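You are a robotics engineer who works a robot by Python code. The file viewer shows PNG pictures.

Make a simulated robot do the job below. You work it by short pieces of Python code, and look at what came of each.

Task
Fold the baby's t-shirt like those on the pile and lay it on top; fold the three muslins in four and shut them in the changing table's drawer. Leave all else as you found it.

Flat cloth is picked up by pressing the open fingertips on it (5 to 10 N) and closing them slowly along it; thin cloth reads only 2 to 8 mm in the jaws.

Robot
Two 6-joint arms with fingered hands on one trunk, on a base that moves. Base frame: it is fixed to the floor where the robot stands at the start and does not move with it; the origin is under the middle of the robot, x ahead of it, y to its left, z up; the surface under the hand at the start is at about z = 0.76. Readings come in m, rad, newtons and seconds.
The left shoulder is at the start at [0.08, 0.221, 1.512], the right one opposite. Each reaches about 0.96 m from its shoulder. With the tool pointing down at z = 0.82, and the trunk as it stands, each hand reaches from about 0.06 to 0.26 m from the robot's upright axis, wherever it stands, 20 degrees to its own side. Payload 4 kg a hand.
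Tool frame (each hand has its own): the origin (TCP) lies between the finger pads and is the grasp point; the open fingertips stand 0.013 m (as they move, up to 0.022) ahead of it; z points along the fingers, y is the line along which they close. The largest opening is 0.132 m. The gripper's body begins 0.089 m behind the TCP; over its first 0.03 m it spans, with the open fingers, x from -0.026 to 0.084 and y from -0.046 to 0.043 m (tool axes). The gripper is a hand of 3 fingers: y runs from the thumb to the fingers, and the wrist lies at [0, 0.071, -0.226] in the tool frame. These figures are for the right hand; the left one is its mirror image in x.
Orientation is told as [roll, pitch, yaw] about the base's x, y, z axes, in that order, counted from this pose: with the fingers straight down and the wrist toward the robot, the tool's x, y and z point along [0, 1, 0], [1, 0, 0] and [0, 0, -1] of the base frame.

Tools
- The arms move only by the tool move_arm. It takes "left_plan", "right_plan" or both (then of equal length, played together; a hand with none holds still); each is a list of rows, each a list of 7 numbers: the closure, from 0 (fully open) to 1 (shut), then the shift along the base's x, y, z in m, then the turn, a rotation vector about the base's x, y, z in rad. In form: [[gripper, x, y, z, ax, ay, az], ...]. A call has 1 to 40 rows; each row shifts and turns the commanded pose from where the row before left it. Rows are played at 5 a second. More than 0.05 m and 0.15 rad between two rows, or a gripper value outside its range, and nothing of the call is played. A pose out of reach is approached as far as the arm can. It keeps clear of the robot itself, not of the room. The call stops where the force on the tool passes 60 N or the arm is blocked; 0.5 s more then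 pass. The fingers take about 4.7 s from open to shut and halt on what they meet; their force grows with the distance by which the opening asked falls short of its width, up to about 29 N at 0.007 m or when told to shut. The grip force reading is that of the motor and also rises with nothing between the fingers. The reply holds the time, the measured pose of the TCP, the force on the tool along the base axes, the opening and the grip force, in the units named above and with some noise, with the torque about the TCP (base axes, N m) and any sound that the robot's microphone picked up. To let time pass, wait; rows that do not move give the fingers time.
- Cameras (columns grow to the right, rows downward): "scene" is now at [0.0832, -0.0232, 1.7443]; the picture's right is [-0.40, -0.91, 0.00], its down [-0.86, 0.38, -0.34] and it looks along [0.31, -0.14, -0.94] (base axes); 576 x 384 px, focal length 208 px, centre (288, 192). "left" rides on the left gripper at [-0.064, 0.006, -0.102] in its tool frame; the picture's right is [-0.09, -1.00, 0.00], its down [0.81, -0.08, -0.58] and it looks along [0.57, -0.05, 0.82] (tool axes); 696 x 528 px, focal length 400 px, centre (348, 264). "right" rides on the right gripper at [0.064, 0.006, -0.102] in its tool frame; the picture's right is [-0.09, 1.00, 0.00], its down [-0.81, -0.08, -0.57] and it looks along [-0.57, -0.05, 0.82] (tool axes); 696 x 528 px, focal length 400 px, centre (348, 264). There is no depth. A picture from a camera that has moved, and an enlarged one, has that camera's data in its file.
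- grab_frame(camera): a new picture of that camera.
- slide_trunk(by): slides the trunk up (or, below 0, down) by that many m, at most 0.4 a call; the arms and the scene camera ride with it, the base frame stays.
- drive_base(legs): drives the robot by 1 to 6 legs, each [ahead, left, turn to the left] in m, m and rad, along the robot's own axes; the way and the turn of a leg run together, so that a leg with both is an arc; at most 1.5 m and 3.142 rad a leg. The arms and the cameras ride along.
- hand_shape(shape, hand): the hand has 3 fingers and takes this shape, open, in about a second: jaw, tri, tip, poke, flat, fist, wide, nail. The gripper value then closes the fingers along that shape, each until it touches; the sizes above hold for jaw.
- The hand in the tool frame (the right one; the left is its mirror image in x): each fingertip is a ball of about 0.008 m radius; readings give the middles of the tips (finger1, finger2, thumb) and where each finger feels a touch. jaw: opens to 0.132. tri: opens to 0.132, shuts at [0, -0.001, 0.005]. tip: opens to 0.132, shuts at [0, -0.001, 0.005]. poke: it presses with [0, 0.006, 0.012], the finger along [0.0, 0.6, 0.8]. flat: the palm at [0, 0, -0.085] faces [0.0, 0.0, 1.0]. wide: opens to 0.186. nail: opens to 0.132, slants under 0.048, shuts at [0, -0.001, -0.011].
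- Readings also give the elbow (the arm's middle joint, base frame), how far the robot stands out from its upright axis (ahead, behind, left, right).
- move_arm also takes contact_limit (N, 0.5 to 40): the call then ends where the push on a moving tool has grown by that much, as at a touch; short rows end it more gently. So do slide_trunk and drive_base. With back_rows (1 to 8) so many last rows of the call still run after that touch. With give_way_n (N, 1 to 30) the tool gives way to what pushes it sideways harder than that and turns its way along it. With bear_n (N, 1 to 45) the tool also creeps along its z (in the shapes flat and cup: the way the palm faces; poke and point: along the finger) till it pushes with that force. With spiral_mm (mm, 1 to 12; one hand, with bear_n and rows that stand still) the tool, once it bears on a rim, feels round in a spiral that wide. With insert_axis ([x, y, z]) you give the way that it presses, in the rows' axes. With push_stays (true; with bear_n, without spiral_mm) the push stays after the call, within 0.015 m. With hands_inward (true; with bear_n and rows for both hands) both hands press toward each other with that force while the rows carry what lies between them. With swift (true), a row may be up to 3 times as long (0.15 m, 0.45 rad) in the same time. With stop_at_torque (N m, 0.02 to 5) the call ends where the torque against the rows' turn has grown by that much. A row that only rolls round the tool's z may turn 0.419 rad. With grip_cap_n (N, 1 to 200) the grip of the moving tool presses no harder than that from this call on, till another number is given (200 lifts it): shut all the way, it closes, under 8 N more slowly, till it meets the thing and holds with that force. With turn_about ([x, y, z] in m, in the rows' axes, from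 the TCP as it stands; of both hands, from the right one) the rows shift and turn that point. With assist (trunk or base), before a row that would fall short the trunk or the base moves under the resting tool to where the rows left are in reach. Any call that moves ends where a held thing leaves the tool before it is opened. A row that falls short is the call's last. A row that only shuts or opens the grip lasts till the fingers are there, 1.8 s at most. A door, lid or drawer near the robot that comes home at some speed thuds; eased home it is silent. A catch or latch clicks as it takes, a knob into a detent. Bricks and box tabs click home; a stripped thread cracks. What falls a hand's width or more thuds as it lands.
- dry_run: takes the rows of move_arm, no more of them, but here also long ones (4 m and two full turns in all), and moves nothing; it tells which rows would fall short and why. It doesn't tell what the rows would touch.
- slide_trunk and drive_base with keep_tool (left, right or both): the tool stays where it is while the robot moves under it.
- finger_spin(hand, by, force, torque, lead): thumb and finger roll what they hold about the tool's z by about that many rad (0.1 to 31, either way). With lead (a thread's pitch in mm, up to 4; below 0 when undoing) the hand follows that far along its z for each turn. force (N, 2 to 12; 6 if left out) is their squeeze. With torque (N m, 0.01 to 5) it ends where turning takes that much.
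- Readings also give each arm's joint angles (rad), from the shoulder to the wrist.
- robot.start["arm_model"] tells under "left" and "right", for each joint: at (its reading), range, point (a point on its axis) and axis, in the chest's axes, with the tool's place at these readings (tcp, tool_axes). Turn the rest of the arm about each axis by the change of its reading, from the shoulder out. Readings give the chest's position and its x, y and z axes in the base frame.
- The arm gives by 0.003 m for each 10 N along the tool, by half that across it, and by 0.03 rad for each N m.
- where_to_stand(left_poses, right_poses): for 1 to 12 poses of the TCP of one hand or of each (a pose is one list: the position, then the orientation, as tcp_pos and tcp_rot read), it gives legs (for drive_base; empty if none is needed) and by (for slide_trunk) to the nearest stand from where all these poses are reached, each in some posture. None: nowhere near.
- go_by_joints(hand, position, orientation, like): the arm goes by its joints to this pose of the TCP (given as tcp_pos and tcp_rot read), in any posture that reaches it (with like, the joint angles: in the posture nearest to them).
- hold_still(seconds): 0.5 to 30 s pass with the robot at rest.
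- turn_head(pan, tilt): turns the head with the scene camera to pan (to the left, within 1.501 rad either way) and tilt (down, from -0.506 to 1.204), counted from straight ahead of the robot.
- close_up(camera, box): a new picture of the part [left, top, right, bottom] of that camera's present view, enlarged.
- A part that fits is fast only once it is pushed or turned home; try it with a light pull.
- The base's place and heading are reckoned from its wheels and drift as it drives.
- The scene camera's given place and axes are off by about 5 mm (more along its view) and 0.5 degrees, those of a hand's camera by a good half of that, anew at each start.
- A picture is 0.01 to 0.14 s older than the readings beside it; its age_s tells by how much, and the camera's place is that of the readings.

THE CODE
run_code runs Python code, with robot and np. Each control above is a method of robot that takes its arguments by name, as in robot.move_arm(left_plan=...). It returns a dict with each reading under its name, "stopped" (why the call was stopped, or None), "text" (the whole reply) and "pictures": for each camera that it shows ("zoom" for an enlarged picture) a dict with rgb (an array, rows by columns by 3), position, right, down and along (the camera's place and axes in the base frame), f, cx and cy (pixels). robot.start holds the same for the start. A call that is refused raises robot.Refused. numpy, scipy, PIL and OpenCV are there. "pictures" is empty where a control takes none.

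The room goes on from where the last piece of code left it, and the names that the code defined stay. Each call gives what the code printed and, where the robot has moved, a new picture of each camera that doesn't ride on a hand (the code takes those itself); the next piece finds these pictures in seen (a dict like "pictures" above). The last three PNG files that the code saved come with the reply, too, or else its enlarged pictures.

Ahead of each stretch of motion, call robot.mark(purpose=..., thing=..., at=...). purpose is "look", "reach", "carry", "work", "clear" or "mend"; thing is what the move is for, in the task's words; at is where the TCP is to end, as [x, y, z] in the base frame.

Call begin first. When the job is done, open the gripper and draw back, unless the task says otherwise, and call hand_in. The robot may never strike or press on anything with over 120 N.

Request:
begin()

```text
The code runs in /workdir/runs/start0.
clock: 0.0
left_tcp_pos: [0.5588, 0.0925, 0.8487]
left_tcp_rot: [0.0, 0.002, 0.0]
left_force: [0.0, 0.0, 0.0]
left_ft_torque: [0.0, 0.0, 0.0]
left_width: 0.1319
left_grip_force: 0.0
left_shape: jaw
left_fingertips: [[-0.0118, 0.0738, 0.0043], [0.0123, 0.074, 0.0048], [0.0004, -0.0757, 0.0038]]
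left_joint angles: [-0.229, 0.661, 0.0, 0.522, 0.154, -1.866, 0.222]
left_elbow: [0.334, 0.162, 1.239]
right_tcp_pos: [0.4071, -0.3939, 0.8111]
right_tcp_rot: [0.0, 0.002, 0.0]
right_force: [0.0, 0.0, 0.0]
right_ft_torque: [0.0, 0.0, 0.0]
right_width: 0.1319
right_grip_force: 0.0
right_shape: jaw
right_fingertips: [[0.0121, 0.073, 0.0042], [-0.0121, 0.074, 0.0044], [0.0003, -0.0748, 0.0039]]
right_joint angles: [0.41, 0.188, 0.0, 1.159, -0.284, -1.988, -0.44]
right_elbow: [0.179, -0.264, 1.15]
trunk travel left (down, up): [-0.764, 0.076]
robot x, y, heading: [-0.0001, -0.0015, 0.004]
stands out: [0.69, 0.29, 0.31, 0.45]
chest position: [0.0022, -0.0008, 1.5117]
chest axes: [[1.0, 0.0, -0.0015], [0.0, 1.0, 0.0005], [0.0015, -0.0005, 1.0]]
head pan, tilt: [-0.415, 1.223]
at 0 s; pictures: scene
```

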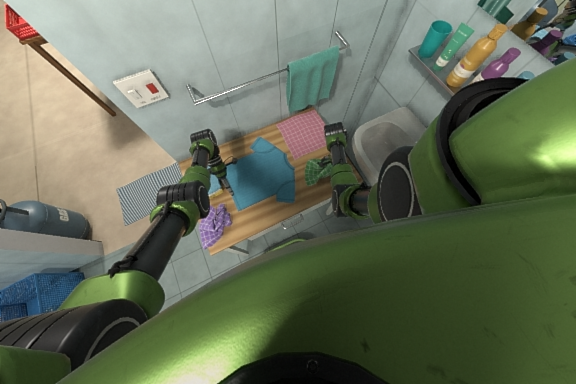

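```python
from PIL import Image
import os
print(robot.start.keys())
r=robot.close_up(camera='scene',box=[170,90,380,280])
Image.fromarray(r['pictures']['zoom']['rgb']).save('z.png')
print({k:v for k,v in r['pictures']['zoom'].items() if k!='rgb'}, r['pictures']['zoom']['rgb'].shape)
for c in ['left','right']:
    r=robot.grab_frame(camera=c)
    Image.fromarray(r['pictures'][c]['rgb']).save(c+'.png')
    print({k:v for k,v in r['pictures'][c].items() if k!='rgb'})
print(robot.start['arm_model'])
```

```text
dict_keys(['stopped', 'text', 'clock', 'left_tcp_pos', 'left_tcp_rot', 'left_force', 'left_ft_torque', 'left_width', 'left_grip_force', 'left_shape', 'left_fingertips', 'left_joint angles', 'left_elbow', 'right_tcp_pos', 'right_tcp_rot', 'right_force', 'right_ft_torque', 'right_width', 'right_grip_force', 'right_shape', 'right_fingertips', 'right_joint angles', 'right_elbow', 'trunk travel left (down, up)', 'robot x, y, heading', 'stands out', 'chest position', 'chest axes', 'head pan, tilt', 'pictures', 'arm_model'])
{'position': array([ 0.0832, -0.0232,  1.7443]), 'right': array([-4.038e-01, -9.148e-01,  1.000e-04]), 'down': array([-0.8606,  0.3798, -0.3393]), 'along': array([ 0.3104, -0.1371, -0.9407]), 'f': 420.4, 'cx': 314.3, 'cy': 206.1, 'age_s': 0.039} (384, 576, 3)
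{'position': array([0.5661, 0.0278, 0.9508]), 'right': array([-0.9959, -0.091 ,  0.0017]), 'down': array([-0.0734,  0.8143,  0.5757]), 'along': array([-0.0537,  0.5733, -0.8176]), 'f': 400.4, 'cx': 348.0, 'cy': 264.0, 'age_s': 0.042}
{'position': array([ 0.4119, -0.3299,  0.9134]), 'right': array([ 0.9956, -0.0945, -0.0024]), 'down': array([-0.0759, -0.8145,  0.5752]), 'along': array([-0.0562, -0.5725, -0.818 ]), 'f': 400.4, 'cx': 348.0, 'cy': 264.0, 'age_s': 0.017}
{'left': {'at': [-0.22934, 0.66218, 0.0, 0.52185, 0.15307, -1.86541, 0.22201], 'range': [[-1.8675, 1.8675], [-1.15192, 2.16421], [0.0, 0.0], [0.03491, 2.56563], [-2.86234, 2.86234], [-2.00713, 2.00713], [-3.00197, 3.00197]], 'point': [[0.0776, 0.2216, 0.1036], [0.0778, 0.2216, 0.0], [0.1453, 0.2058, -0.0887], [0.3318, 0.1622, -0.272], [0.4167, 0.1424, -0.3483], [0.6266, 0.0934, -0.4357], [0.5817, 0.0934, -0.4894]], 'axis': [[-0.0015, 0.0005, 1.0], [-0.2274, -0.9738, 0.0002], [0.0, 0.0, 0.0], [-0.2274, -0.9738, 0.0002], [-0.9024, 0.2108, 0.3758], [-0.1689, -0.9754, 0.1415], [0.6413, 0.0002, 0.7673]], 'slides': [False, False, False, False, False, False, False], 'tcp': [0.5563, 0.0933, -0.6615], 'tool_axes': [[0.0, 1.0, -0.0003], [1.0, 0.0, 0.0019], [0.0019, -0.0003, -1.0]]}, 'right': {'at': [0.4105, 0.18832, 0.0, 1.15872, -0.28431, -1.98723, -0.43947], 'range': [[-1.8675, 1.8675], [-1.15192, 2.16421], [0.0, 0.0], [0.03491, 2.56563], [-2.86234, 2.86234], [-2.00713, 2.00713], [-3.00197, 3.00197]], 'point': [[0.0776, -0.22, 0.1038], [0.0778, -0.2201, 0.0002], [0.0972, -0.2285, -0.1103], [0.1769, -0.2632, -0.3609], [0.2671, -0.3024, -0.4221], [0.4751, -0.3929, -0.4733], [0.4302, -0.393, -0.527]], 'axis': [[0.0015, -0.0005, -1.0], [-0.3991, -0.9169, -0.0001], [0.0, 0.0, 0.0], [-0.3991, -0.9169, -0.0001], [0.8944, -0.3892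, -0.2204], [-0.3264, -0.9048, 0.2735], [-0.6415, -0.0005, -0.7671]], 'slides': [False, False, False, False, False, False, False], 'tcp': [0.4048, -0.3931, -0.699], 'tool_axes': [[0.0, 1.0, -0.0006], [1.0, 0.0, 0.0017], [0.0017, -0.0006, -1.0]]}}
at 0 s; pictures: z.png, left.png, right.png
```

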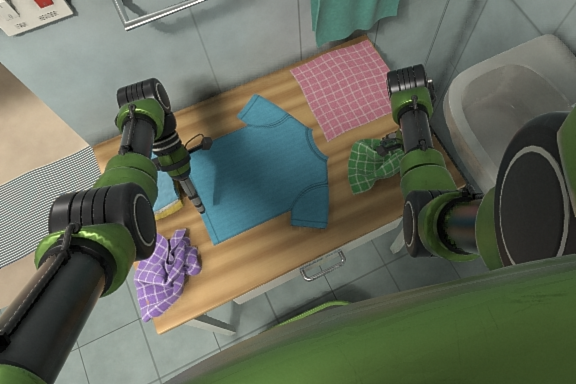

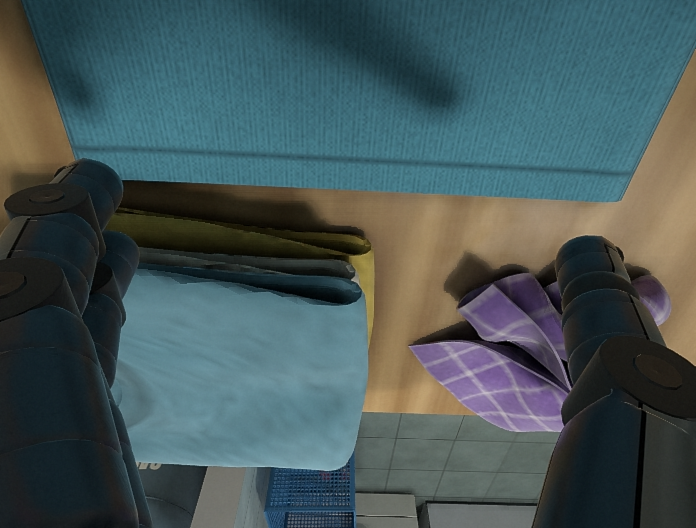

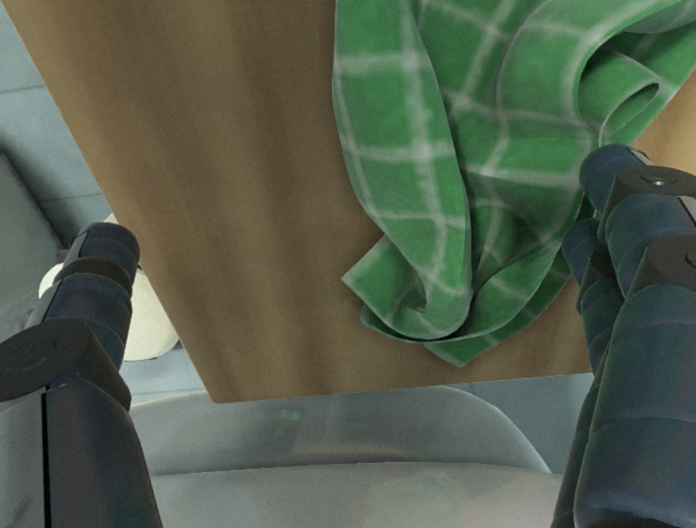

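```python
import cv2
from PIL import Image, ImageDraw
def proj(P,pts):
    pts=np.asarray(pts,float); d=pts-P['position']
    z=d@P['along']
    return np.stack([P['cx']+P['f']*(d@P['right'])/z, P['cy']+P['f']*(d@P['down'])/z],-1), z
def ray(P,u,v):
    d=P['along']+P['right']*(u-P['cx'])/P['f']+P['down']*(v-P['cy'])/P['f']
    return d/np.linalg.norm(d)
def onz(P,u,v,z=0.76):
    d=ray(P,u,v); t=(z-P['position'][2])/d[2]
    return P['position']+t*d
def tri(obs):
    A=np.zeros((3,3));b=np.zeros(3)
    for P,u,v in obs:
        d=ray(P,u,v);M=np.eye(3)-np.outer(d,d);A+=M;b+=M@P['position']
    x=np.linalg.solve(A,b)
    return x,[np.linalg.norm((np.eye(3)-np.outer(ray(P,u,v),ray(P,u,v)))@(x-P['position'])) for P,u,v in obs]
def ortho(Ps,x0,x1,y0,y1,z=0.76,s=1000,grid=0.05,name=None):
    if isinstance(Ps,dict): Ps=[Ps]
    H=int((x1-x0)*s);W=int((y1-y0)*s)
    X=x1-(np.arange(H)+.5)/s; Y=y1-(np.arange(W)+.5)/s
    XX,YY=np.meshgrid(X,Y,indexing='ij')
    pts=np.stack([XX,YY,np.full_like(XX,z)],-1)
    out=np.zeros((H,W,3),np.uint8)
    for P in Ps:
        uv,zz=proj(P,pts)
        h,w=P['rgb'].shape[:2]
        m=(zz>0.01)&(uv[...,0]>=1)&(uv[...,0]<w-1)&(uv[...,1]>=1)&(uv[...,1]<h-1)
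        im=cv2.remap(np.ascontiguousarray(P['rgb']),(uv[...,0]-.5).astype(np.float32),(uv[...,1]-.5).astype(np.float32),cv2.INTER_CUBIC)
        out[m]=im[m]
    I=Image.fromarray(out).convert('RGBA')
    if grid:
        O=Image.new('RGBA',I.size,(0,0,0,0));D=ImageDraw.Draw(O)
        for x in np.arange(np.ceil(x0/grid)*grid,x1,grid):
            v=(x1-x)*s;D.line([(0,v),(W,v)],fill=(255,255,0,70));D.text((2,v-11),'%.2f'%x,fill=(255,255,0,255))
        for y in np.arange(np.ceil(y0/grid)*grid,y1,grid):
            u=(y1-y)*s;D.line([(u,0),(u,H)],fill=(255,255,0,70));D.text((u+2,2),'%.2f'%y,fill=(255,255,0,255))
        I=Image.alpha_composite(I,O)
    I=I.convert('RGB')
    if name: I.save(name)
    return I
def zoom(cam,box): return robot.close_up(camera=cam,box=[int(b) for b in box])['pictures']['zoom']
def grab(cam): return robot.grab_frame(camera=cam)['pictures'][cam]
def mosaic(x0,x1,y0,y1,z=0.76,tile=(96,64)):
    P=grab('scene')
    uv,_=proj(P,[[x,y,z] for x in (x0,x1) for y in (y0,y1)])
    u0,v0=np.clip(uv.min(0),0,[576,384]);u1,v1=np.clip(uv.max(0),0,[576,384])
    Ps=[P]
    for u in np.arange(u0-1,u1,tile[0]-4):
        for v in np.arange(v0-1,v1,tile[1]-4):
            uu=int(max(0,min(u,576-tile[0])));vv=int(max(0,min(v,384-tile[1])))
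            Ps.append(zoom('scene',[uu,vv,uu+tile[0],vv+tile[1]]))
    return Ps
L0=grab('left');R0=grab('right')
M0=mosaic(0.2,0.85,-0.62,0.42)
ortho(M0,0.2,0.85,-0.62,0.42,s=1300,name='o.png')
ortho(L0,0.25,0.8,0.0,0.42,s=1500,name='ol.png')
ortho(R0,0.25,0.6,-0.62,-0.3,s=2000,name='or.png')
```

```text
at 0 s; pictures: o.png, ol.png, or.png
```

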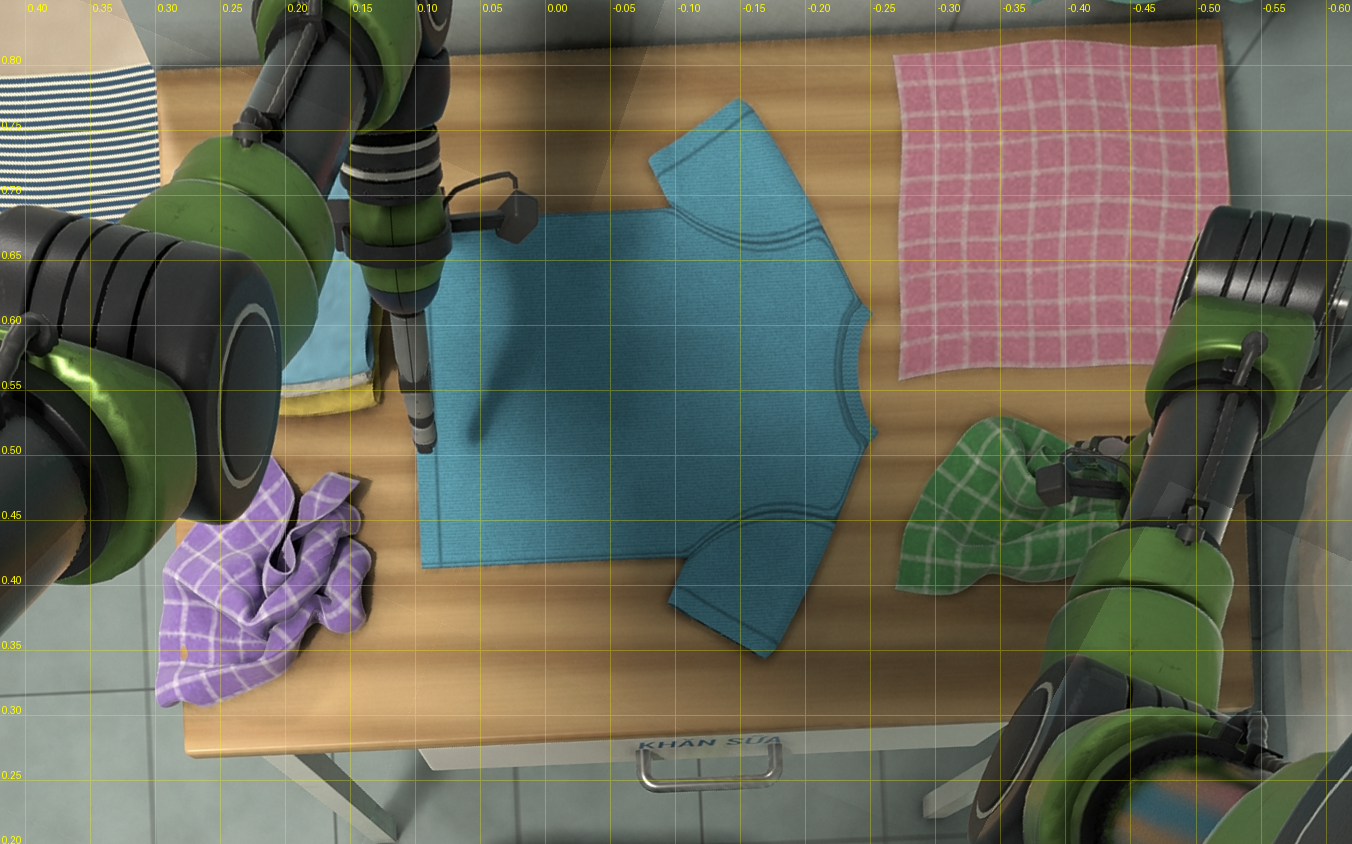

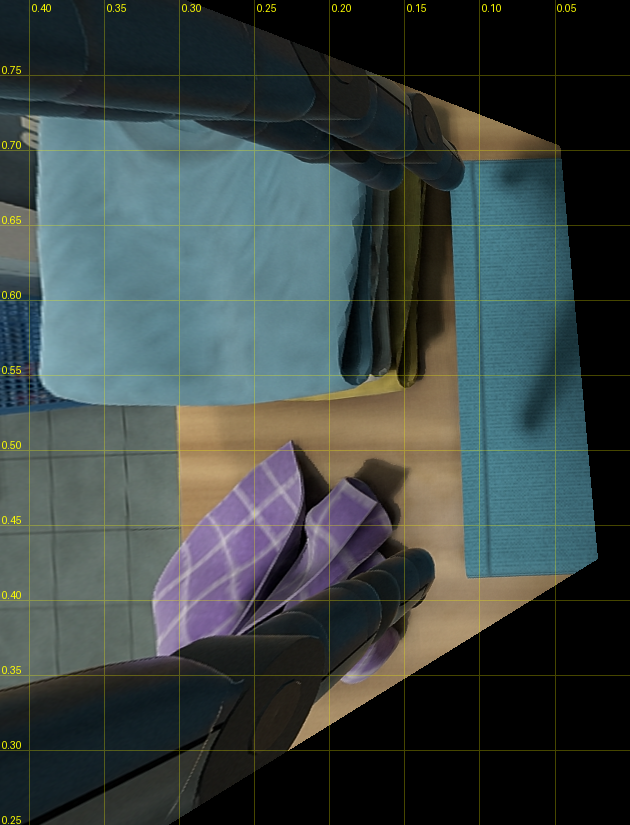

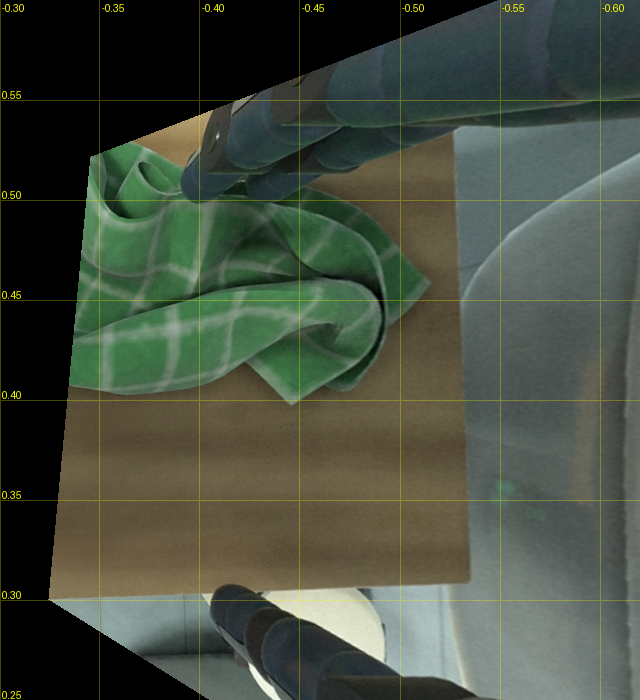

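```python
def big(P,name,k=1.0,gam=1.0):
    a=P['rgb'].astype(float)/255
    a=(a**gam*255).astype(np.uint8)
    I=Image.fromarray(a)
    if k!=1: I=I.resize((int(I.width*k),int(I.height*k)),Image.LANCZOS)
    I.save(name)
big(zoom('left',[80,180,400,420]),'a.png',1.6,0.6)
big(zoom('left',[240,210,400,330]),'b.png',1.6,0.6)
big(zoom('scene',[190,150,286,260]),'c.png',2)
```

```text
at 0 s; pictures: a.png, b.png, c.png
```

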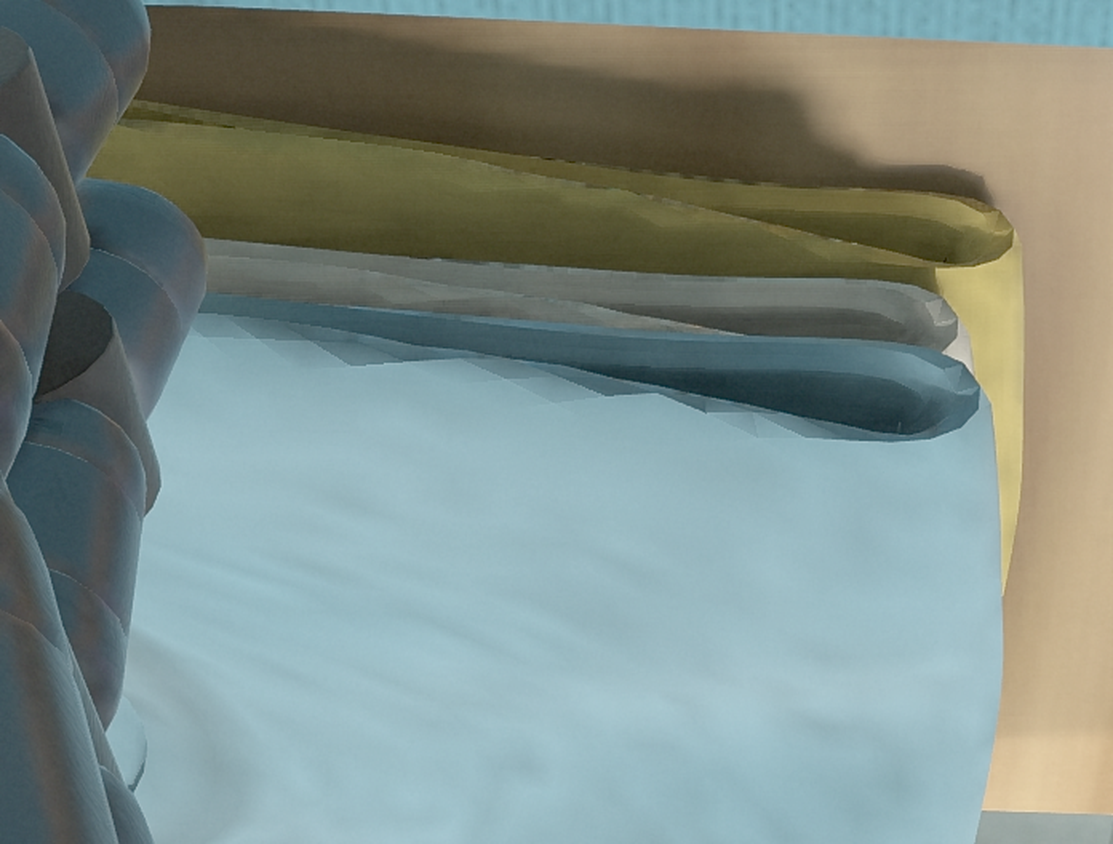

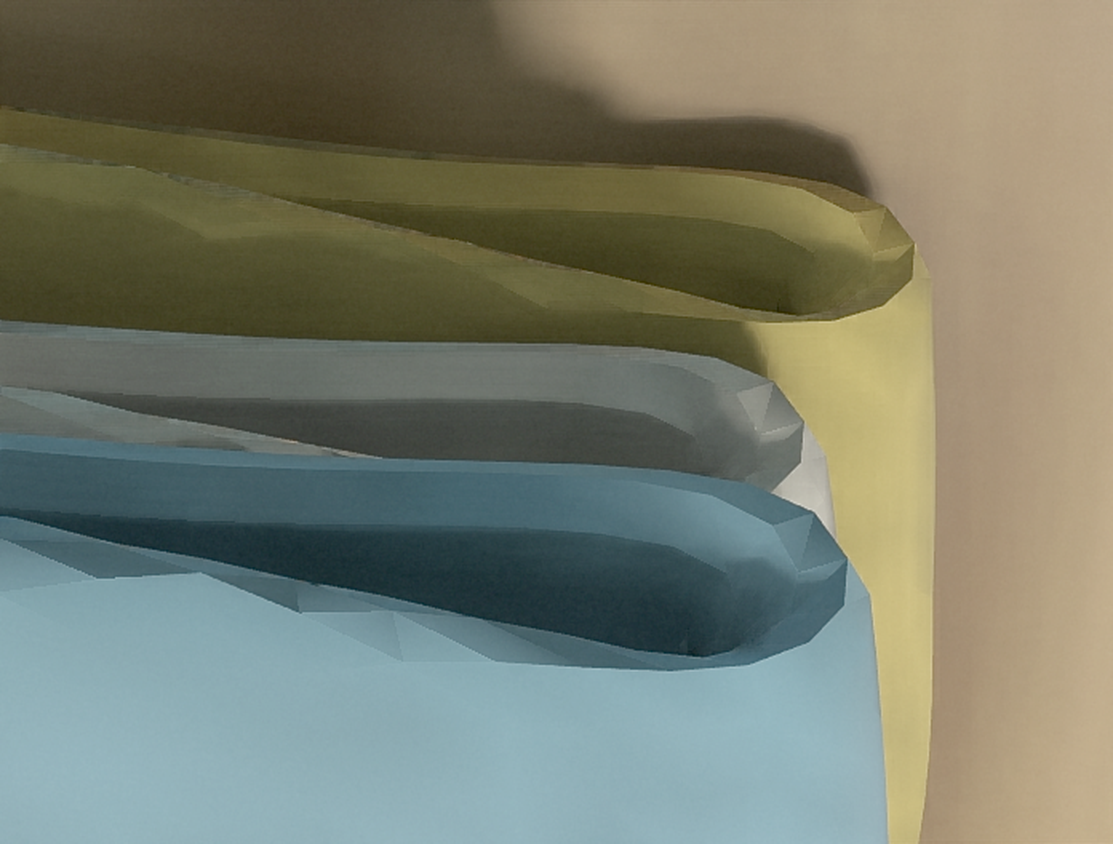

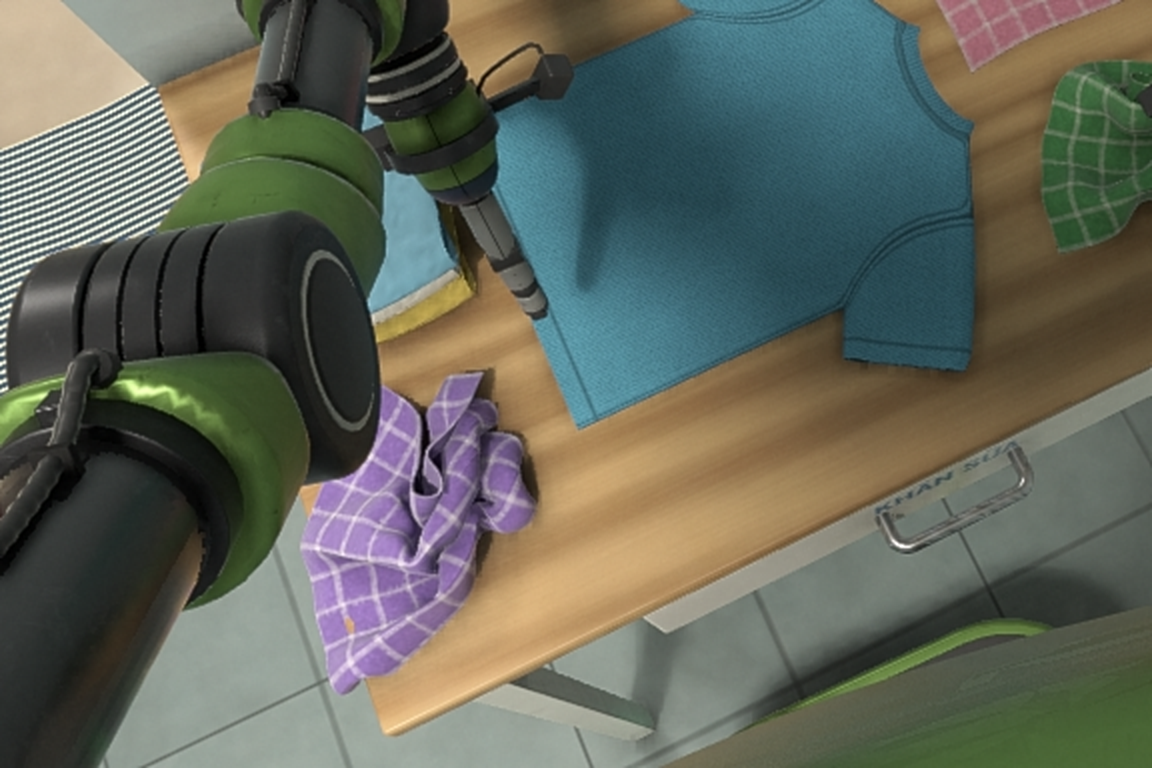

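```python
from scipy.spatial.transform import Rotation as Rot
from scipy.optimize import least_squares
AM=robot.start['arm_model']
R0t=np.array([[0,1,0],[1,0,0],[0,0,-1.]]).T
def rpy2R(rpy): return Rot.from_euler('xyz',rpy).as_matrix()@R0t
def R2rpy(R): return Rot.from_matrix(R@R0t.T).as_euler('xyz')
IDX=[0,1,3,4,5,6]
def fk(h,q):
    m=AM[h];R=np.eye(3);t=np.zeros(3);pts=[]
    for i in range(7):
        p=np.array(m['point'][i]);a=np.array(m['axis'][i])
        pts.append(R@p+t)
        if i==2: continue
        a=a/np.linalg.norm(a)
        Ri=Rot.from_rotvec(a*(q[i]-m['at'][i])).as_matrix()
        t=R@(p-Ri@p)+t;R=R@Ri
    return R@np.array(m['tcp'])+t,R@np.array(m['tool_axes']).T,np.array(pts)
S=dict(robot.start)
def ik(h,pos,R,q0,chest=None):
    if chest is None: chest=np.array(S['chest position'])
    CA=np.array(S['chest axes']).T
    pos=CA.T@(np.array(pos)-chest);R=CA.T@R
    rg=np.array(AM[h]['range'])[IDX]
    def f(x):
        q=np.zeros(7);q[IDX]=x;p,Rr,_=fk(h,q)
        return np.r_[p-pos,0.3*Rot.from_matrix(Rr@R.T).as_rotvec()]
    x0=np.clip(np.array(q0)[IDX],rg[:,0]+1e-4,rg[:,1]-1e-4)
    s=least_squares(f,x0,bounds=(rg[:,0],rg[:,1]),max_nfev=60)
    q=np.zeros(7);q[IDX]=s.x
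    return q,np.linalg.norm(s.fun)
np.set_printoptions(precision=3,suppress=True,linewidth=160)
for h,p in [('left',[0.43,0.09,0.77]),('right',[0.38,-0.15,0.77]),('left',[0.67,0.09,0.77]),('right',[0.74,-0.13,0.77])]:
  for dz in (0,-0.15):
    for sg in (1,-1):
        q=np.array(S[h+'_joint angles']);out=[]
        for yaw in range(0,211,15):
            q,e=ik(h,p,rpy2R([0,0,sg*np.radians(yaw)]),q,np.array(S['chest position'])+[0,0,dz])
            if yaw%45==0: out.append(f"{sg*yaw}:{np.round(q[IDX],1).tolist()}{'' if e<1e-3 else ' X%.3f'%e}")
        print(h,p,dz,*out,sep='\n   ')
big(zoom('scene',[150,10,400,170]),'a.png',2)
big(zoom('scene',[190,190,380,290]),'b.png',2,0.7)
```

```text
left
   [0.43, 0.09, 0.77]
   0
   0:[-0.3, 0.3, 0.9, 0.2, -1.8, 0.3]
   45:[-0.2, 0.2, 1.1, 0.6, -1.6, 0.9]
   90:[-0.2, 0.0, 1.2, 0.7, -1.2, 1.5]
   135:[-0.3, -0.1, 1.4, 0.5, -0.7, 2.3]
   180:[-0.2, -0.2, 1.4, 0.3, -0.5, 3.0] X0.080
left
   [0.43, 0.09, 0.77]
   0
   0:[-0.3, 0.3, 0.9, 0.2, -1.8, 0.3]
   -45:[-0.4, 0.3, 0.9, -0.2, -1.8, -0.3]
   -90:[-0.5, 0.2, 1.1, -0.6, -1.6, -1.0]
   -135:[-0.5, -0.0, 1.3, -0.7, -1.2, -1.5]
   -180:[-0.4, -0.1, 1.4, -0.5, -0.7, -2.4]
left
   [0.43, 0.09, 0.77]
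   -0.15
   0:[-0.3, 0.1, 1.5, 0.2, -2.0, 0.4] X0.085
   45:[-0.2, 0.1, 1.6, 0.6, -2.0, 1.2] X0.008
   90:[-0.2, -0.1, 1.8, 0.7, -1.6, 1.8]
   135:[-0.3, -0.2, 1.9, 0.4, -1.1, 2.6]
   180:[-0.1, -0.3, 1.9, 0.2, -0.9, 3.0] X0.097
left
   [0.43, 0.09, 0.77]
   -0.15
   0:[-0.3, 0.1, 1.5, 0.2, -2.0, 0.4] X0.085
   -45:[-0.4, 0.1, 1.5, -0.3, -2.0, -0.5] X0.081
   -90:[-0.5, 0.1, 1.6, -0.7, -2.0, -1.2]
   -135:[-0.5, -0.1, 1.8, -0.7, -1.5, -1.8]
   -180:[-0.4, -0.2, 1.9, -0.3, -1.1, -2.6]
right
   [0.38, -0.15, 0.77]
   0
   0:[-0.2, 0.1, 1.2, 0.1, -1.9, 0.2]
   45:[-0.3, 0.1, 1.2, -0.3, -1.9, -0.5]
   90:[-0.4, -0.1, 1.3, -0.6, -1.6, -1.0]
   135:[-0.5, -0.2, 1.5, -0.7, -1.1, -1.6]
   180:[-0.3, -0.3, 1.5, -0.3, -0.6, -2.6]
right
   [0.38, -0.15, 0.77]
   0
   0:[-0.2, 0.1, 1.2, 0.1, -1.9, 0.2]
   -45:[-0.1, -0.0, 1.3, 0.5, -1.7, 0.8]
   -90:[-0.0, -0.1, 1.4, 0.7, -1.3, 1.4]
   -135:[-0.1, -0.3, 1.5, 0.6, -0.8, 2.1]
   -180:[-0.1, -0.3, 1.5, 0.2, -0.5, 3.0] X0.050
right
   [0.38, -0.15, 0.77]
   -0.15
   0:[-0.2, -0.2, 1.7, 0.2, -2.0, 0.3] X0.094
   45:[-0.3, -0.1, 1.7, -0.4, -2.0, -0.6] X0.075
   90:[-0.4, -0.1, 1.8, -0.7, -2.0, -1.3]
   135:[-0.5, -0.3, 2.0, -0.7, -1.5, -1.9]
   180:[-0.3, -0.4, 2.1, -0.2, -1.0, -2.8]
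right
   [0.38, -0.15, 0.77]
   -0.15
   0:[-0.2, -0.2, 1.7, 0.2, -2.0, 0.3] X0.094
   -45:[-0.1, -0.1, 1.8, 0.6, -2.0, 1.1] X0.029
   -90:[-0.0, -0.2, 1.9, 0.7, -1.7, 1.7]
   -135:[-0.1, -0.4, 2.0, 0.5, -1.2, 2.4]
   -180:[-0.0, -0.4, 2.1, 0.2, -0.9, 3.0] X0.061
left
   [0.67, 0.09, 0.77]
   0
   0:[-0.2, 0.8, 0.2, 0.1, -1.5, 0.2] X0.104
   45:[-0.1, 0.8, 0.2, 0.5, -1.3, 0.7] X0.087
   90:[-0.1, 0.7, 0.2, 0.9, -1.0, 1.2] X0.057
   135:[-0.2, 0.7, 0.2, 1.0, -0.5, 1.7] X0.028
   180:[-0.2, 0.8, 0.0, 0.3, -0.1, 3.0] X0.047
left
   [0.67, 0.09, 0.77]
   0
   0:[-0.2, 0.8, 0.2, 0.1, -1.5, 0.2] X0.104
   -45:[-0.3, 0.8, 0.2, -0.3, -1.4, -0.4] X0.099
   -90:[-0.3, 0.8, 0.2, -0.7, -1.2, -0.9] X0.075
   -135:[-0.3, 0.7, 0.2, -0.9, -0.8, -1.4] X0.042
   -180:[-0.2, 0.7, 0.2, -0.7, -0.3, -2.3] X0.021
left
   [0.67, 0.09, 0.77]
   -0.15
   0:[-0.2, 1.0, 0.2, 0.1, -1.8, 0.2] X0.036
   45:[-0.1, 1.0, 0.2, 0.5, -1.6, 0.8] X0.017
   90:[-0.1, 1.0, 0.0, 0.8, -1.1, 1.3] X0.018
   135:[-0.1, 1.0, 0.0, 0.7, -0.7, 2.0] X0.053
   180:[-0.1, 1.0, 0.0, 0.2, -0.4, 3.0] X0.086
left
   [0.67, 0.09, 0.77]
   -0.15
   0:[-0.2, 1.0, 0.2, 0.1, -1.8, 0.2] X0.036
   -45:[-0.3, 1.0, 0.2, -0.3, -1.7, -0.5] X0.030
   -90:[-0.3, 0.9, 0.2, -0.7, -1.4, -1.1] X0.002
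   -135:[-0.3, 1.0, 0.0, -0.8, -0.9, -1.6] X0.035
   -180:[-0.3, 1.0, 0.0, -0.4, -0.5, -2.6] X0.061
right
   [0.74, -0.13, 0.77]
   0
   0:[-0.1, 0.8, 0.2, 0.1, -1.5, 0.1] X0.146
   45:[-0.2, 0.8, 0.2, -0.4, -1.4, -0.5] X0.138
   90:[-0.2, 0.8, 0.2, -0.7, -1.1, -1.0] X0.112
   135:[-0.2, 0.8, 0.2, -1.0, -0.7, -1.5] X0.081
   180:[-0.2, 0.7, 0.2, -0.5, -0.2, -2.6] X0.063
right
   [0.74, -0.13, 0.77]
   0
   0:[-0.1, 0.8, 0.2, 0.1, -1.5, 0.1] X0.146
   -45:[-0.1, 0.8, 0.2, 0.5, -1.3, 0.6] X0.131
   -90:[-0.0, 0.8, 0.2, 0.8, -1.0, 1.1] X0.101
   -135:[-0.1, 0.7, 0.2, 1.0, -0.5, 1.7] X0.072
   -180:[-0.1, 0.8, 0.1, 0.2, -0.1, 3.0] X0.070
right
   [0.74, -0.13, 0.77]
   -0.15
   0:[-0.1, 1.0, 0.2, 0.1, -1.7, 0.1] X0.080
   45:[-0.2, 1.0, 0.2, -0.4, -1.7, -0.5] X0.072
   90:[-0.2, 1.0, 0.2, -0.7, -1.3, -1.1] X0.041
   135:[-0.2, 0.9, 0.2, -0.8, -0.9, -1.7] X0.004
   180:[-0.2, 1.0, 0.0, -0.3, -0.4, -2.8] X0.016
right
   [0.74, -0.13, 0.77]
   -0.15
   0:[-0.1, 1.0, 0.2, 0.1, -1.7, 0.1] X0.080
   -45:[-0.1, 1.0, 0.2, 0.5, -1.6, 0.7] X0.063
   -90:[-0.0, 1.0, 0.2, 0.8, -1.2, 1.3] X0.028
   -135:[-0.1, 1.0, 0.0, 0.8, -0.7, 1.9] X0.005
   -180:[-0.1, 1.0, 0.0, 0.2, -0.4, 3.0] X0.044
at 0 s; pictures: a.png, b.png
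```

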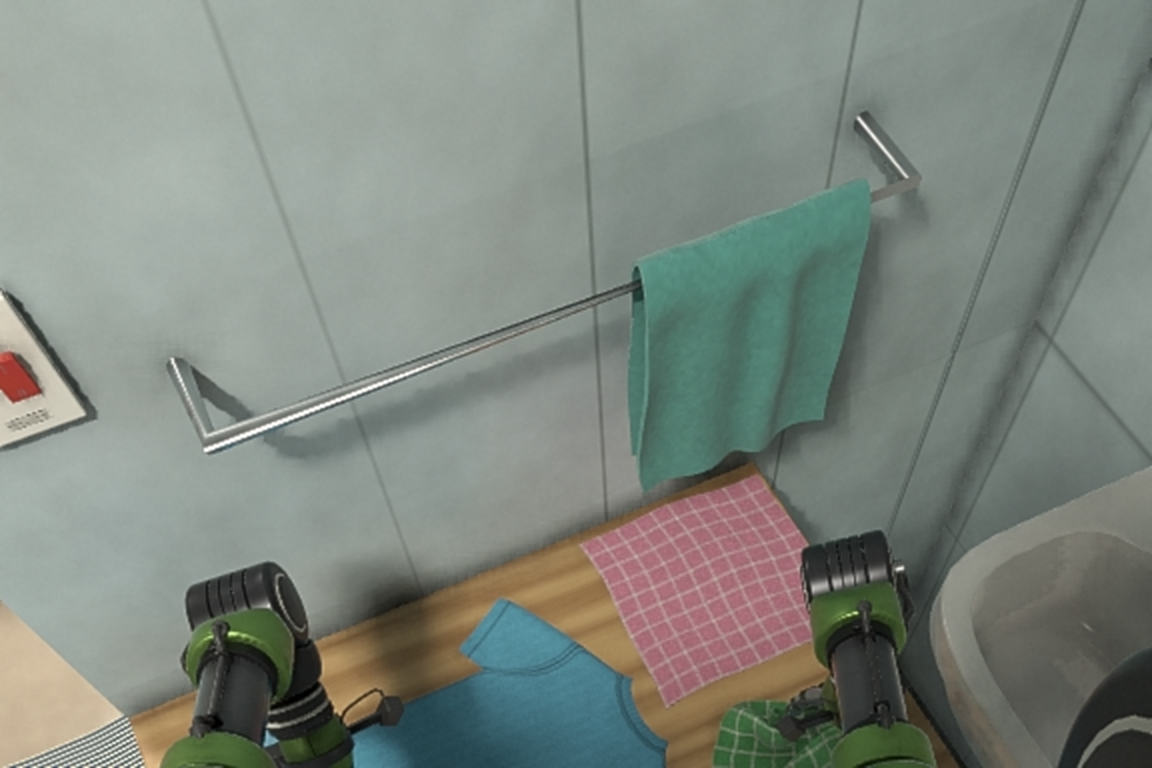

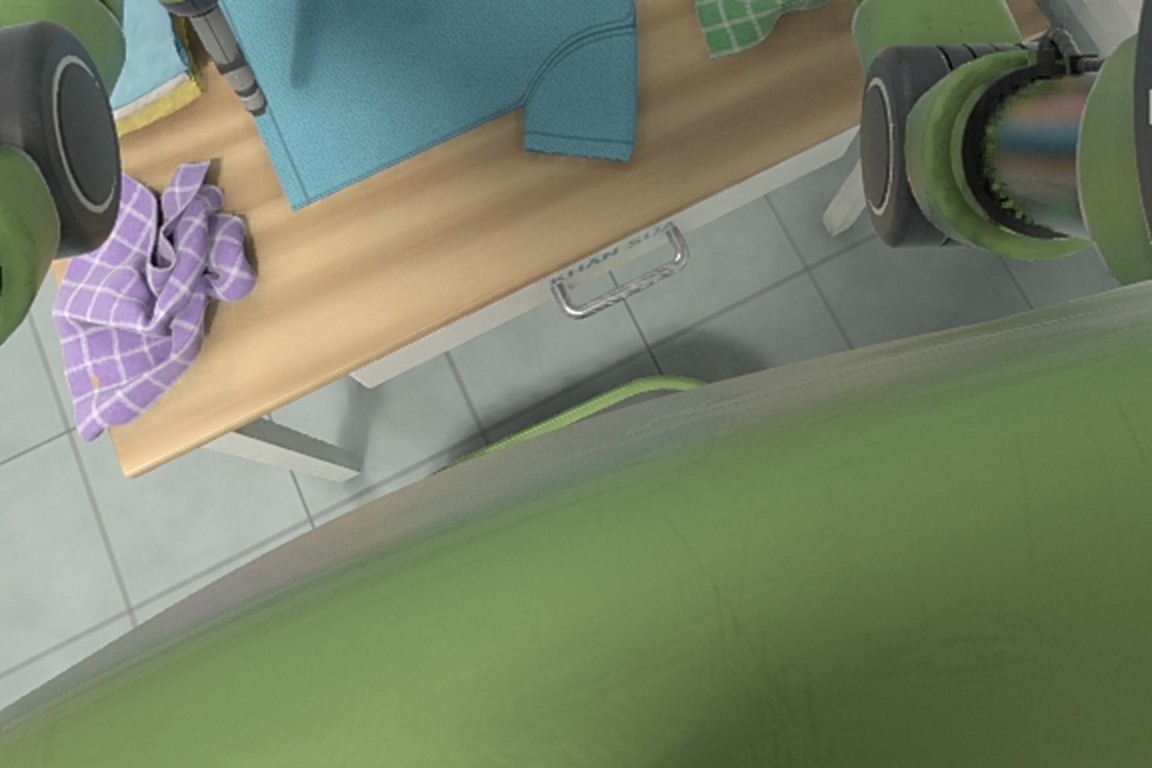

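```python
from scipy.interpolate import PchipInterpolator, CubicSpline
# --- scene camera correction (rotation in camera frame)
Pn=grab('scene')
def camR(P): return np.array([P['right'],P['down'],P['along']]).T
def corr(P,rv,t=(0,0,0)):
    Q=dict(P);C=camR(P);C2=C@Rot.from_rotvec(rv).as_matrix()
    Q['right'],Q['down'],Q['along']=C2.T;Q['position']=P['position']+C@np.array(t);return Q
pairs=[((0.413,0.095,0.76),(0.419,0.106,0.765)),((0.683,0.106,0.76),(0.689,0.117,0.765)),((0.510,0.094,0.76),(0.483,0.093,0.845)),((0.297,-0.542,0.76),(0.309,-0.532,0.762))]
def f(x):
    Q=corr(Pn,x);return np.concatenate([proj(Q,b)[0]-proj(Pn,a)[0] for a,b in pairs])
s=least_squares(f,np.zeros(3));print(s.x,s.fun);SC=s.x;ST=np.zeros(3)
def zoom(cam,box):
    P=robot.close_up(camera=cam,box=[int(b) for b in box])['pictures']['zoom']
    return corr(P,SC,ST) if cam=='scene' else P
def grab(cam):
    P=robot.grab_frame(camera=cam)['pictures'][cam]
    return corr(P,SC,ST) if cam=='scene' else P
Ps0=grab('scene')
# wall plane
a=onz(Ps0,178.5,162.5,0.762);b=onz(Ps0,313.3,106.4,0.762);print('far edge',a,b)
n=np.cross(b-a,[0,0,1]);n/=np.linalg.norm(n)
if n[0]<0:n=-n
def onwall(P,u,v,off=0):
    d=ray(P,u,v);t=((a-P['position'])@n+off)/(d@n);return P['position']+t*d
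k=250/1152*1.0
def zc(u,v): return 275+(u-576)*k*1.0, 90+(v-384)*k
for nm,(u,v),off in [('mountL',(172,360),0.01),('mountR',(860,117),0.01),('railL',(208,447),-0.06),('railR',(917,180),-0.06),('towelBL',(645,490),-0.075),('towelBR',(823,420),-0.075),('switch',(95,418),0.01)]:
    print(nm,onwall(Ps0,*zc(u,v),off))
# --- motion helpers
YAW={'left':0.,'right':0.};G={'left':0.,'right':0.}
def mkR(yaw,tx=0,ty=0): return Rot.from_rotvec([tx,ty,0]).as_matrix()@Rot.from_rotvec([0,0,yaw]).as_matrix()@R0t
def state(h):
    R=rpy2R(S[h+'_tcp_rot']);z=R[:,2];ax=np.cross([0,0,-1.],z);sn=np.linalg.norm(ax)
    tv=ax/sn*np.arctan2(sn,-z[2]) if sn>1e-9 else np.zeros(3)
    Rz=Rot.from_rotvec(-tv).as_matrix()@R@R0t.T;y=np.arctan2(Rz[1,0],Rz[0,0])
    y+=2*np.pi*np.round((YAW[h]-y)/(2*np.pi))
    return np.r_[S[h+'_tcp_pos'],y,tv[0],tv[1],G[h]]
def cl(w): return float(np.clip(1-w/0.132,0,1))
D=np.radians
def W(p,yaw=None,tx=0,ty=0,g=None): return [p[0],p[1],p[2],np.nan if yaw is None else D(yaw),D(tx),D(ty),np.nan if g is None else g]
def traj(L=None,R=None,v=0.035,w=0.12,gs=0.045,ease=True,nmin=2):
    hs={h:p for h,p in (('left',L),('right',R)) if p is not None}
    K={}
    for h,p in hs.items():
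        k=[state(h)]
        for x in p:
            x=np.array(x,float);x[np.isnan(x)]=k[-1][np.isnan(x)];k.append(x)
        K[h]=np.array(k)
    def seg(k):
        d=np.diff(k,axis=0)
        return np.max([np.linalg.norm(d[:,:3],axis=1)/v,np.linalg.norm(d[:,3:6],axis=1)/w,np.abs(d[:,6])/gs,np.full(len(d),0.2)],axis=0)
    sg={h:seg(k) for h,k in K.items()}
    if len(set(len(x) for x in sg.values()))==1:
        m=np.max(list(sg.values()),axis=0);sg={h:m for h in sg}
    T=max(x.sum() for x in sg.values())
    N=max(nmin,int(np.ceil(T+(2 if ease else 0))))
    while True:
        if ease and N>3:
            vv=np.ones(N);vv[0]=vv[-1]=0.35;vv[1]=vv[-2]=0.75
        else: vv=np.ones(N)
        s=np.r_[0,np.cumsum(vv)]/vv.sum()
        out={};ok=True
        for h,k in K.items():
            t=np.r_[0,np.cumsum(sg[h])]/sg[h].sum()
            X=PchipInterpolator(t,k)(s) if len(k)>2 else k[0]+np.outer(s,k[1]-k[0])
            out[h]=X
            r=np.array(rows(X))
            if np.linalg.norm(r[:,1:4],axis=1).max()>0.049 or np.linalg.norm(r[:,4:],axis=1).max()>0.148: ok=False
        if ok: return out
        N+=1
def rows(X):
    o=[]
    for a,b in zip(X[:-1],X[1:]):
        rv=Rot.from_matrix(mkR(*b[3:6])@mkR(*a[3:6]).T).as_rotvec()
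        o.append([float(np.clip(b[6],0,1))]+[float(x) for x in np.r_[b[:3]-a[:3],rv]])
    return o
def check(T,dz=0,verbose=True):
    for h,X in T.items():
        q=np.array(S[h+'_joint angles']);Q=[];E=[];mx=[]
        ch=np.array(S['chest position'])+[0,0,dz]
        for x in X:
            q,e=ik(h,x[:3],mkR(*x[3:6]),q,ch);Q.append(q[IDX]);E.append(e);mx.append(fk(h,q)[2][5]+ch)
        Q=np.array(Q);mx=np.array(mx)
        print(h,'rows',len(X)-1,'err %.3f@%d'%(max(E),np.argmax(E)),'qmin',Q.min(0).round(2),'qmax',Q.max(0).round(2),'dq %.2f'%np.abs(np.diff(Q,axis=0)).max(),'wrist max x %.2f'%mx[:,0].max())
def dry(T):
    print(robot.dry_run(**{h+'_plan':rows(X)[:40] for h,X in T.items()})['text'])
def upd(r):
    for k,v in r.items():
        if k not in('pictures',): S[k]=v
    for h in YAW: YAW[h]=state(h)[3]
def show(r=None):
    if r is not None and r.get('stopped'): print('STOPPED',r['stopped'])
    for h in ('left','right'):
        s=state(h);print(h,s[:3].round(4),'yaw %.1f tilt %.1f %.1f'%tuple(np.degrees(s[3:6])),'F',S[h+'_force'],'w',S[h+'_width'],'gf',S[h+'_grip_force'],'q',np.array(S[h+'_joint angles'])[IDX].round(2))
def play(T,a=0,b=None,quiet=False,**kw):
    RW={h:rows(X) for h,X in T.items()};N=len(next(iter(RW.values())));b=N if b is None else b
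    while a<b:
        e=min(b,a+40)
        r=robot.move_arm(**{h+'_plan':RW[h][a:e] for h in RW},**kw)
        for h in RW: G[h]=RW[h][e-1][0];YAW[h]=T[h][e][3]
        upd(r);a=e
        if r['stopped']: break
    if not quiet: show(r)
    return r
T=traj(L=[W((0.50,0.10,0.90),-55,g=0.1),W((0.44,0.09,0.85),-178,g=cl(0.035))],R=[W((0.41,-0.33,0.88),55,g=0.1),W((0.375,-0.145,0.85),170,g=cl(0.035))],w=0.14)
check(T);dry(T)
```

```text
[ 0.005 -0.012 -0.005] [-0.308  0.251  0.227  0.184  0.043 -0.363  0.022 -0.093]
far edge [0.804 0.312 0.762] [ 0.852 -0.508  0.762]
mountL [0.828 0.073 1.153]
mountR [ 0.867 -0.58   1.148]
railL [0.758 0.073 1.126]
railR [ 0.798 -0.608  1.125]
towelBL [ 0.766 -0.32   0.885]
towelBR [ 0.78  -0.549  0.879]
switch [0.824 0.151 1.128]
left rows 25 err 0.037@7 qmin [-0.5  -0.15  0.48 -0.7  -2.01 -2.53] qmax [-0.23  0.68  1.69  0.15 -0.9   0.22] dq 0.15 wrist max x 0.63
right rows 25 err 0.001@3 qmin [-0.37 -0.35  1.15 -0.7  -2.01 -2.42] qmax [ 0.41  0.19  1.85 -0.28 -0.9  -0.44] dq 0.12 wrist max x 0.48
left hand would fall short: row 3, 4, 5, 6, 7, 8, 10 (row 3: joint 5 at its end (1 is at the shoulder); short by 0.01 m and 0.087 rad; another posture of the arm reaches the last pose; with assist the robot looks for a place from which the rows are in reach)
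left fingertips at the last pose, as now bent (base frame): [[0.365, 0.1, 0.846], [0.365, 0.076, 0.846], [0.514, 0.093, 0.846]]
right fingertips at the last pose, as now bent (base frame): [[0.299, -0.143, 0.846], [0.303, -0.12, 0.846], [0.448, -0.157, 0.847]]
at 0 s; pictures: scene
```

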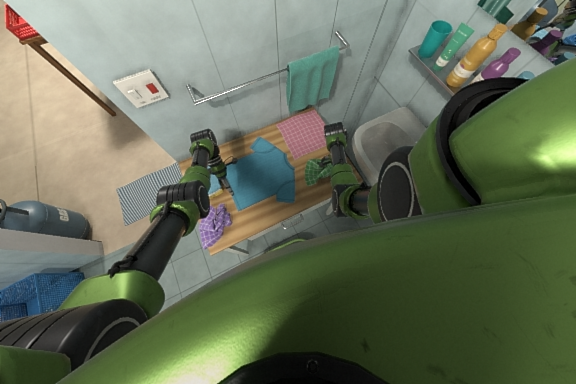

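```python
T=traj(L=[W((0.515,0.10,0.852),-55,g=0.1),W((0.44,0.09,0.85),-178,g=cl(0.035))],R=[W((0.41,-0.33,0.87),55,g=0.1),W((0.375,-0.145,0.85),175,g=cl(0.035))],w=0.14)
check(T)
robot.mark(purpose='reach',thing="baby's t-shirt",at=[0.44,0.09,0.85])
r=play(T,0,8)
L1=grab('left');big(L1,'a.png',1.3)
r=play(T,8)
L2=grab('left');R2=grab('right')
def pair(A,B,name,gam=1.0):
    a=np.hstack([A['rgb'],B['rgb']]).astype(float)/255
    Image.fromarray((a**gam*255).astype(np.uint8)).save(name)
pair(L2,R2,'b.png')
M1=mosaic(0.2,0.85,-0.62,0.42)
ortho(M1,0.2,0.85,-0.62,0.42,z=0.765,s=1300,name='o.png')
print(r['text'])
```

```text
left rows 25 err 0.000@1 qmin [-0.48 -0.15  0.48 -0.7  -1.98 -2.53] qmax [-0.23  0.68  1.66  0.15 -0.9   0.22] dq 0.15 wrist max x 0.63
right rows 25 err 0.000@18 qmin [-0.35 -0.36  1.15 -0.7  -2.   -2.55] qmax [ 0.41  0.19  1.84 -0.28 -0.86 -0.44] dq 0.11 wrist max x 0.48
left [0.515 0.1   0.852] yaw -54.4 tilt -0.2 0.2 F [0.8, 0.0, -0.2] w 0.1189 gf 0.0 q [-0.36  0.39  0.99 -0.39 -1.96 -0.64]
right [ 0.41  -0.331  0.87 ] yaw 54.4 tilt 0.0 0.2 F [-0.4, -0.3, 0.2] w 0.1189 gf 0.1 q [ 0.14 -0.01  1.58 -0.64 -1.87 -1.19]
left [0.439 0.091 0.851] yaw -177.8 tilt -0.0 0.1 F [0.7, -0.1, -0.3] w 0.0348 gf 0.0 q [-0.43 -0.16  1.67 -0.38 -0.9  -2.53]
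right [ 0.374 -0.145  0.85 ] yaw 175.1 tilt -0.3 0.3 F [0.1, -0.6, 0.2] w 0.0336 gf 0.0 q [-0.36 -0.36  1.83 -0.37 -0.86 -2.55]
clock: 7.2
left_tcp_pos: [0.4385, 0.0907, 0.851]
left_tcp_rot: [0.0, -0.002, -3.103]
left_force: [0.7, -0.1, -0.3]
left_ft_torque: [0.04, 0.1, 0.02]
left_width: 0.0348
left_grip_force: 0.0
left_shape: jaw
left_fingertips: [[-0.0117, 0.0249, 0.0051], [0.0123, 0.0249, 0.0052], [-0.0004, -0.0263, 0.0037]]
left_joint angles: [-0.433, -0.161, 0.0, 1.67, -0.38, -0.904, -2.529]
left_elbow: [0.06, 0.23, 1.135]
right_tcp_pos: [0.3743, -0.1448, 0.8503]
right_tcp_rot: [0.005, -0.004, 3.056]
right_force: [0.1, -0.6, 0.2]
right_ft_torque: [0.09, 0.02, 0.0]
right_width: 0.0336
right_grip_force: 0.0
right_shape: jaw
right_fingertips: [[0.0123, 0.0258, 0.0054], [-0.0122, 0.0259, 0.0069], [0.0003, -0.0256, 0.0035]]
right_joint angles: [-0.356, -0.363, 0.0, 1.834, -0.374, -0.862, -2.546]
right_elbow: [-0.011, -0.255, 1.148]
left joints allow a turn about the tool's z of: [0.175, -1.92]
right joints allow a turn about the tool's z of: [1.745, -0.175]
trunk travel left (down, up): [-0.764, 0.076]
robot x, y, heading: [-0.0001, -0.0015, 0.004]
stands out: [0.51, 0.29, 0.32, 0.32]
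chest position: [0.0007, -0.0001, 1.5117]
chest axes: [[1.0, 0.0, -0.0005], [0.0, 1.0, 0.0001], [0.0005, -0.0001, 1.0]]
head pan, tilt: [-0.415, 1.223]
at 7 s; pictures: scene, a.png, b.png, o.png
```

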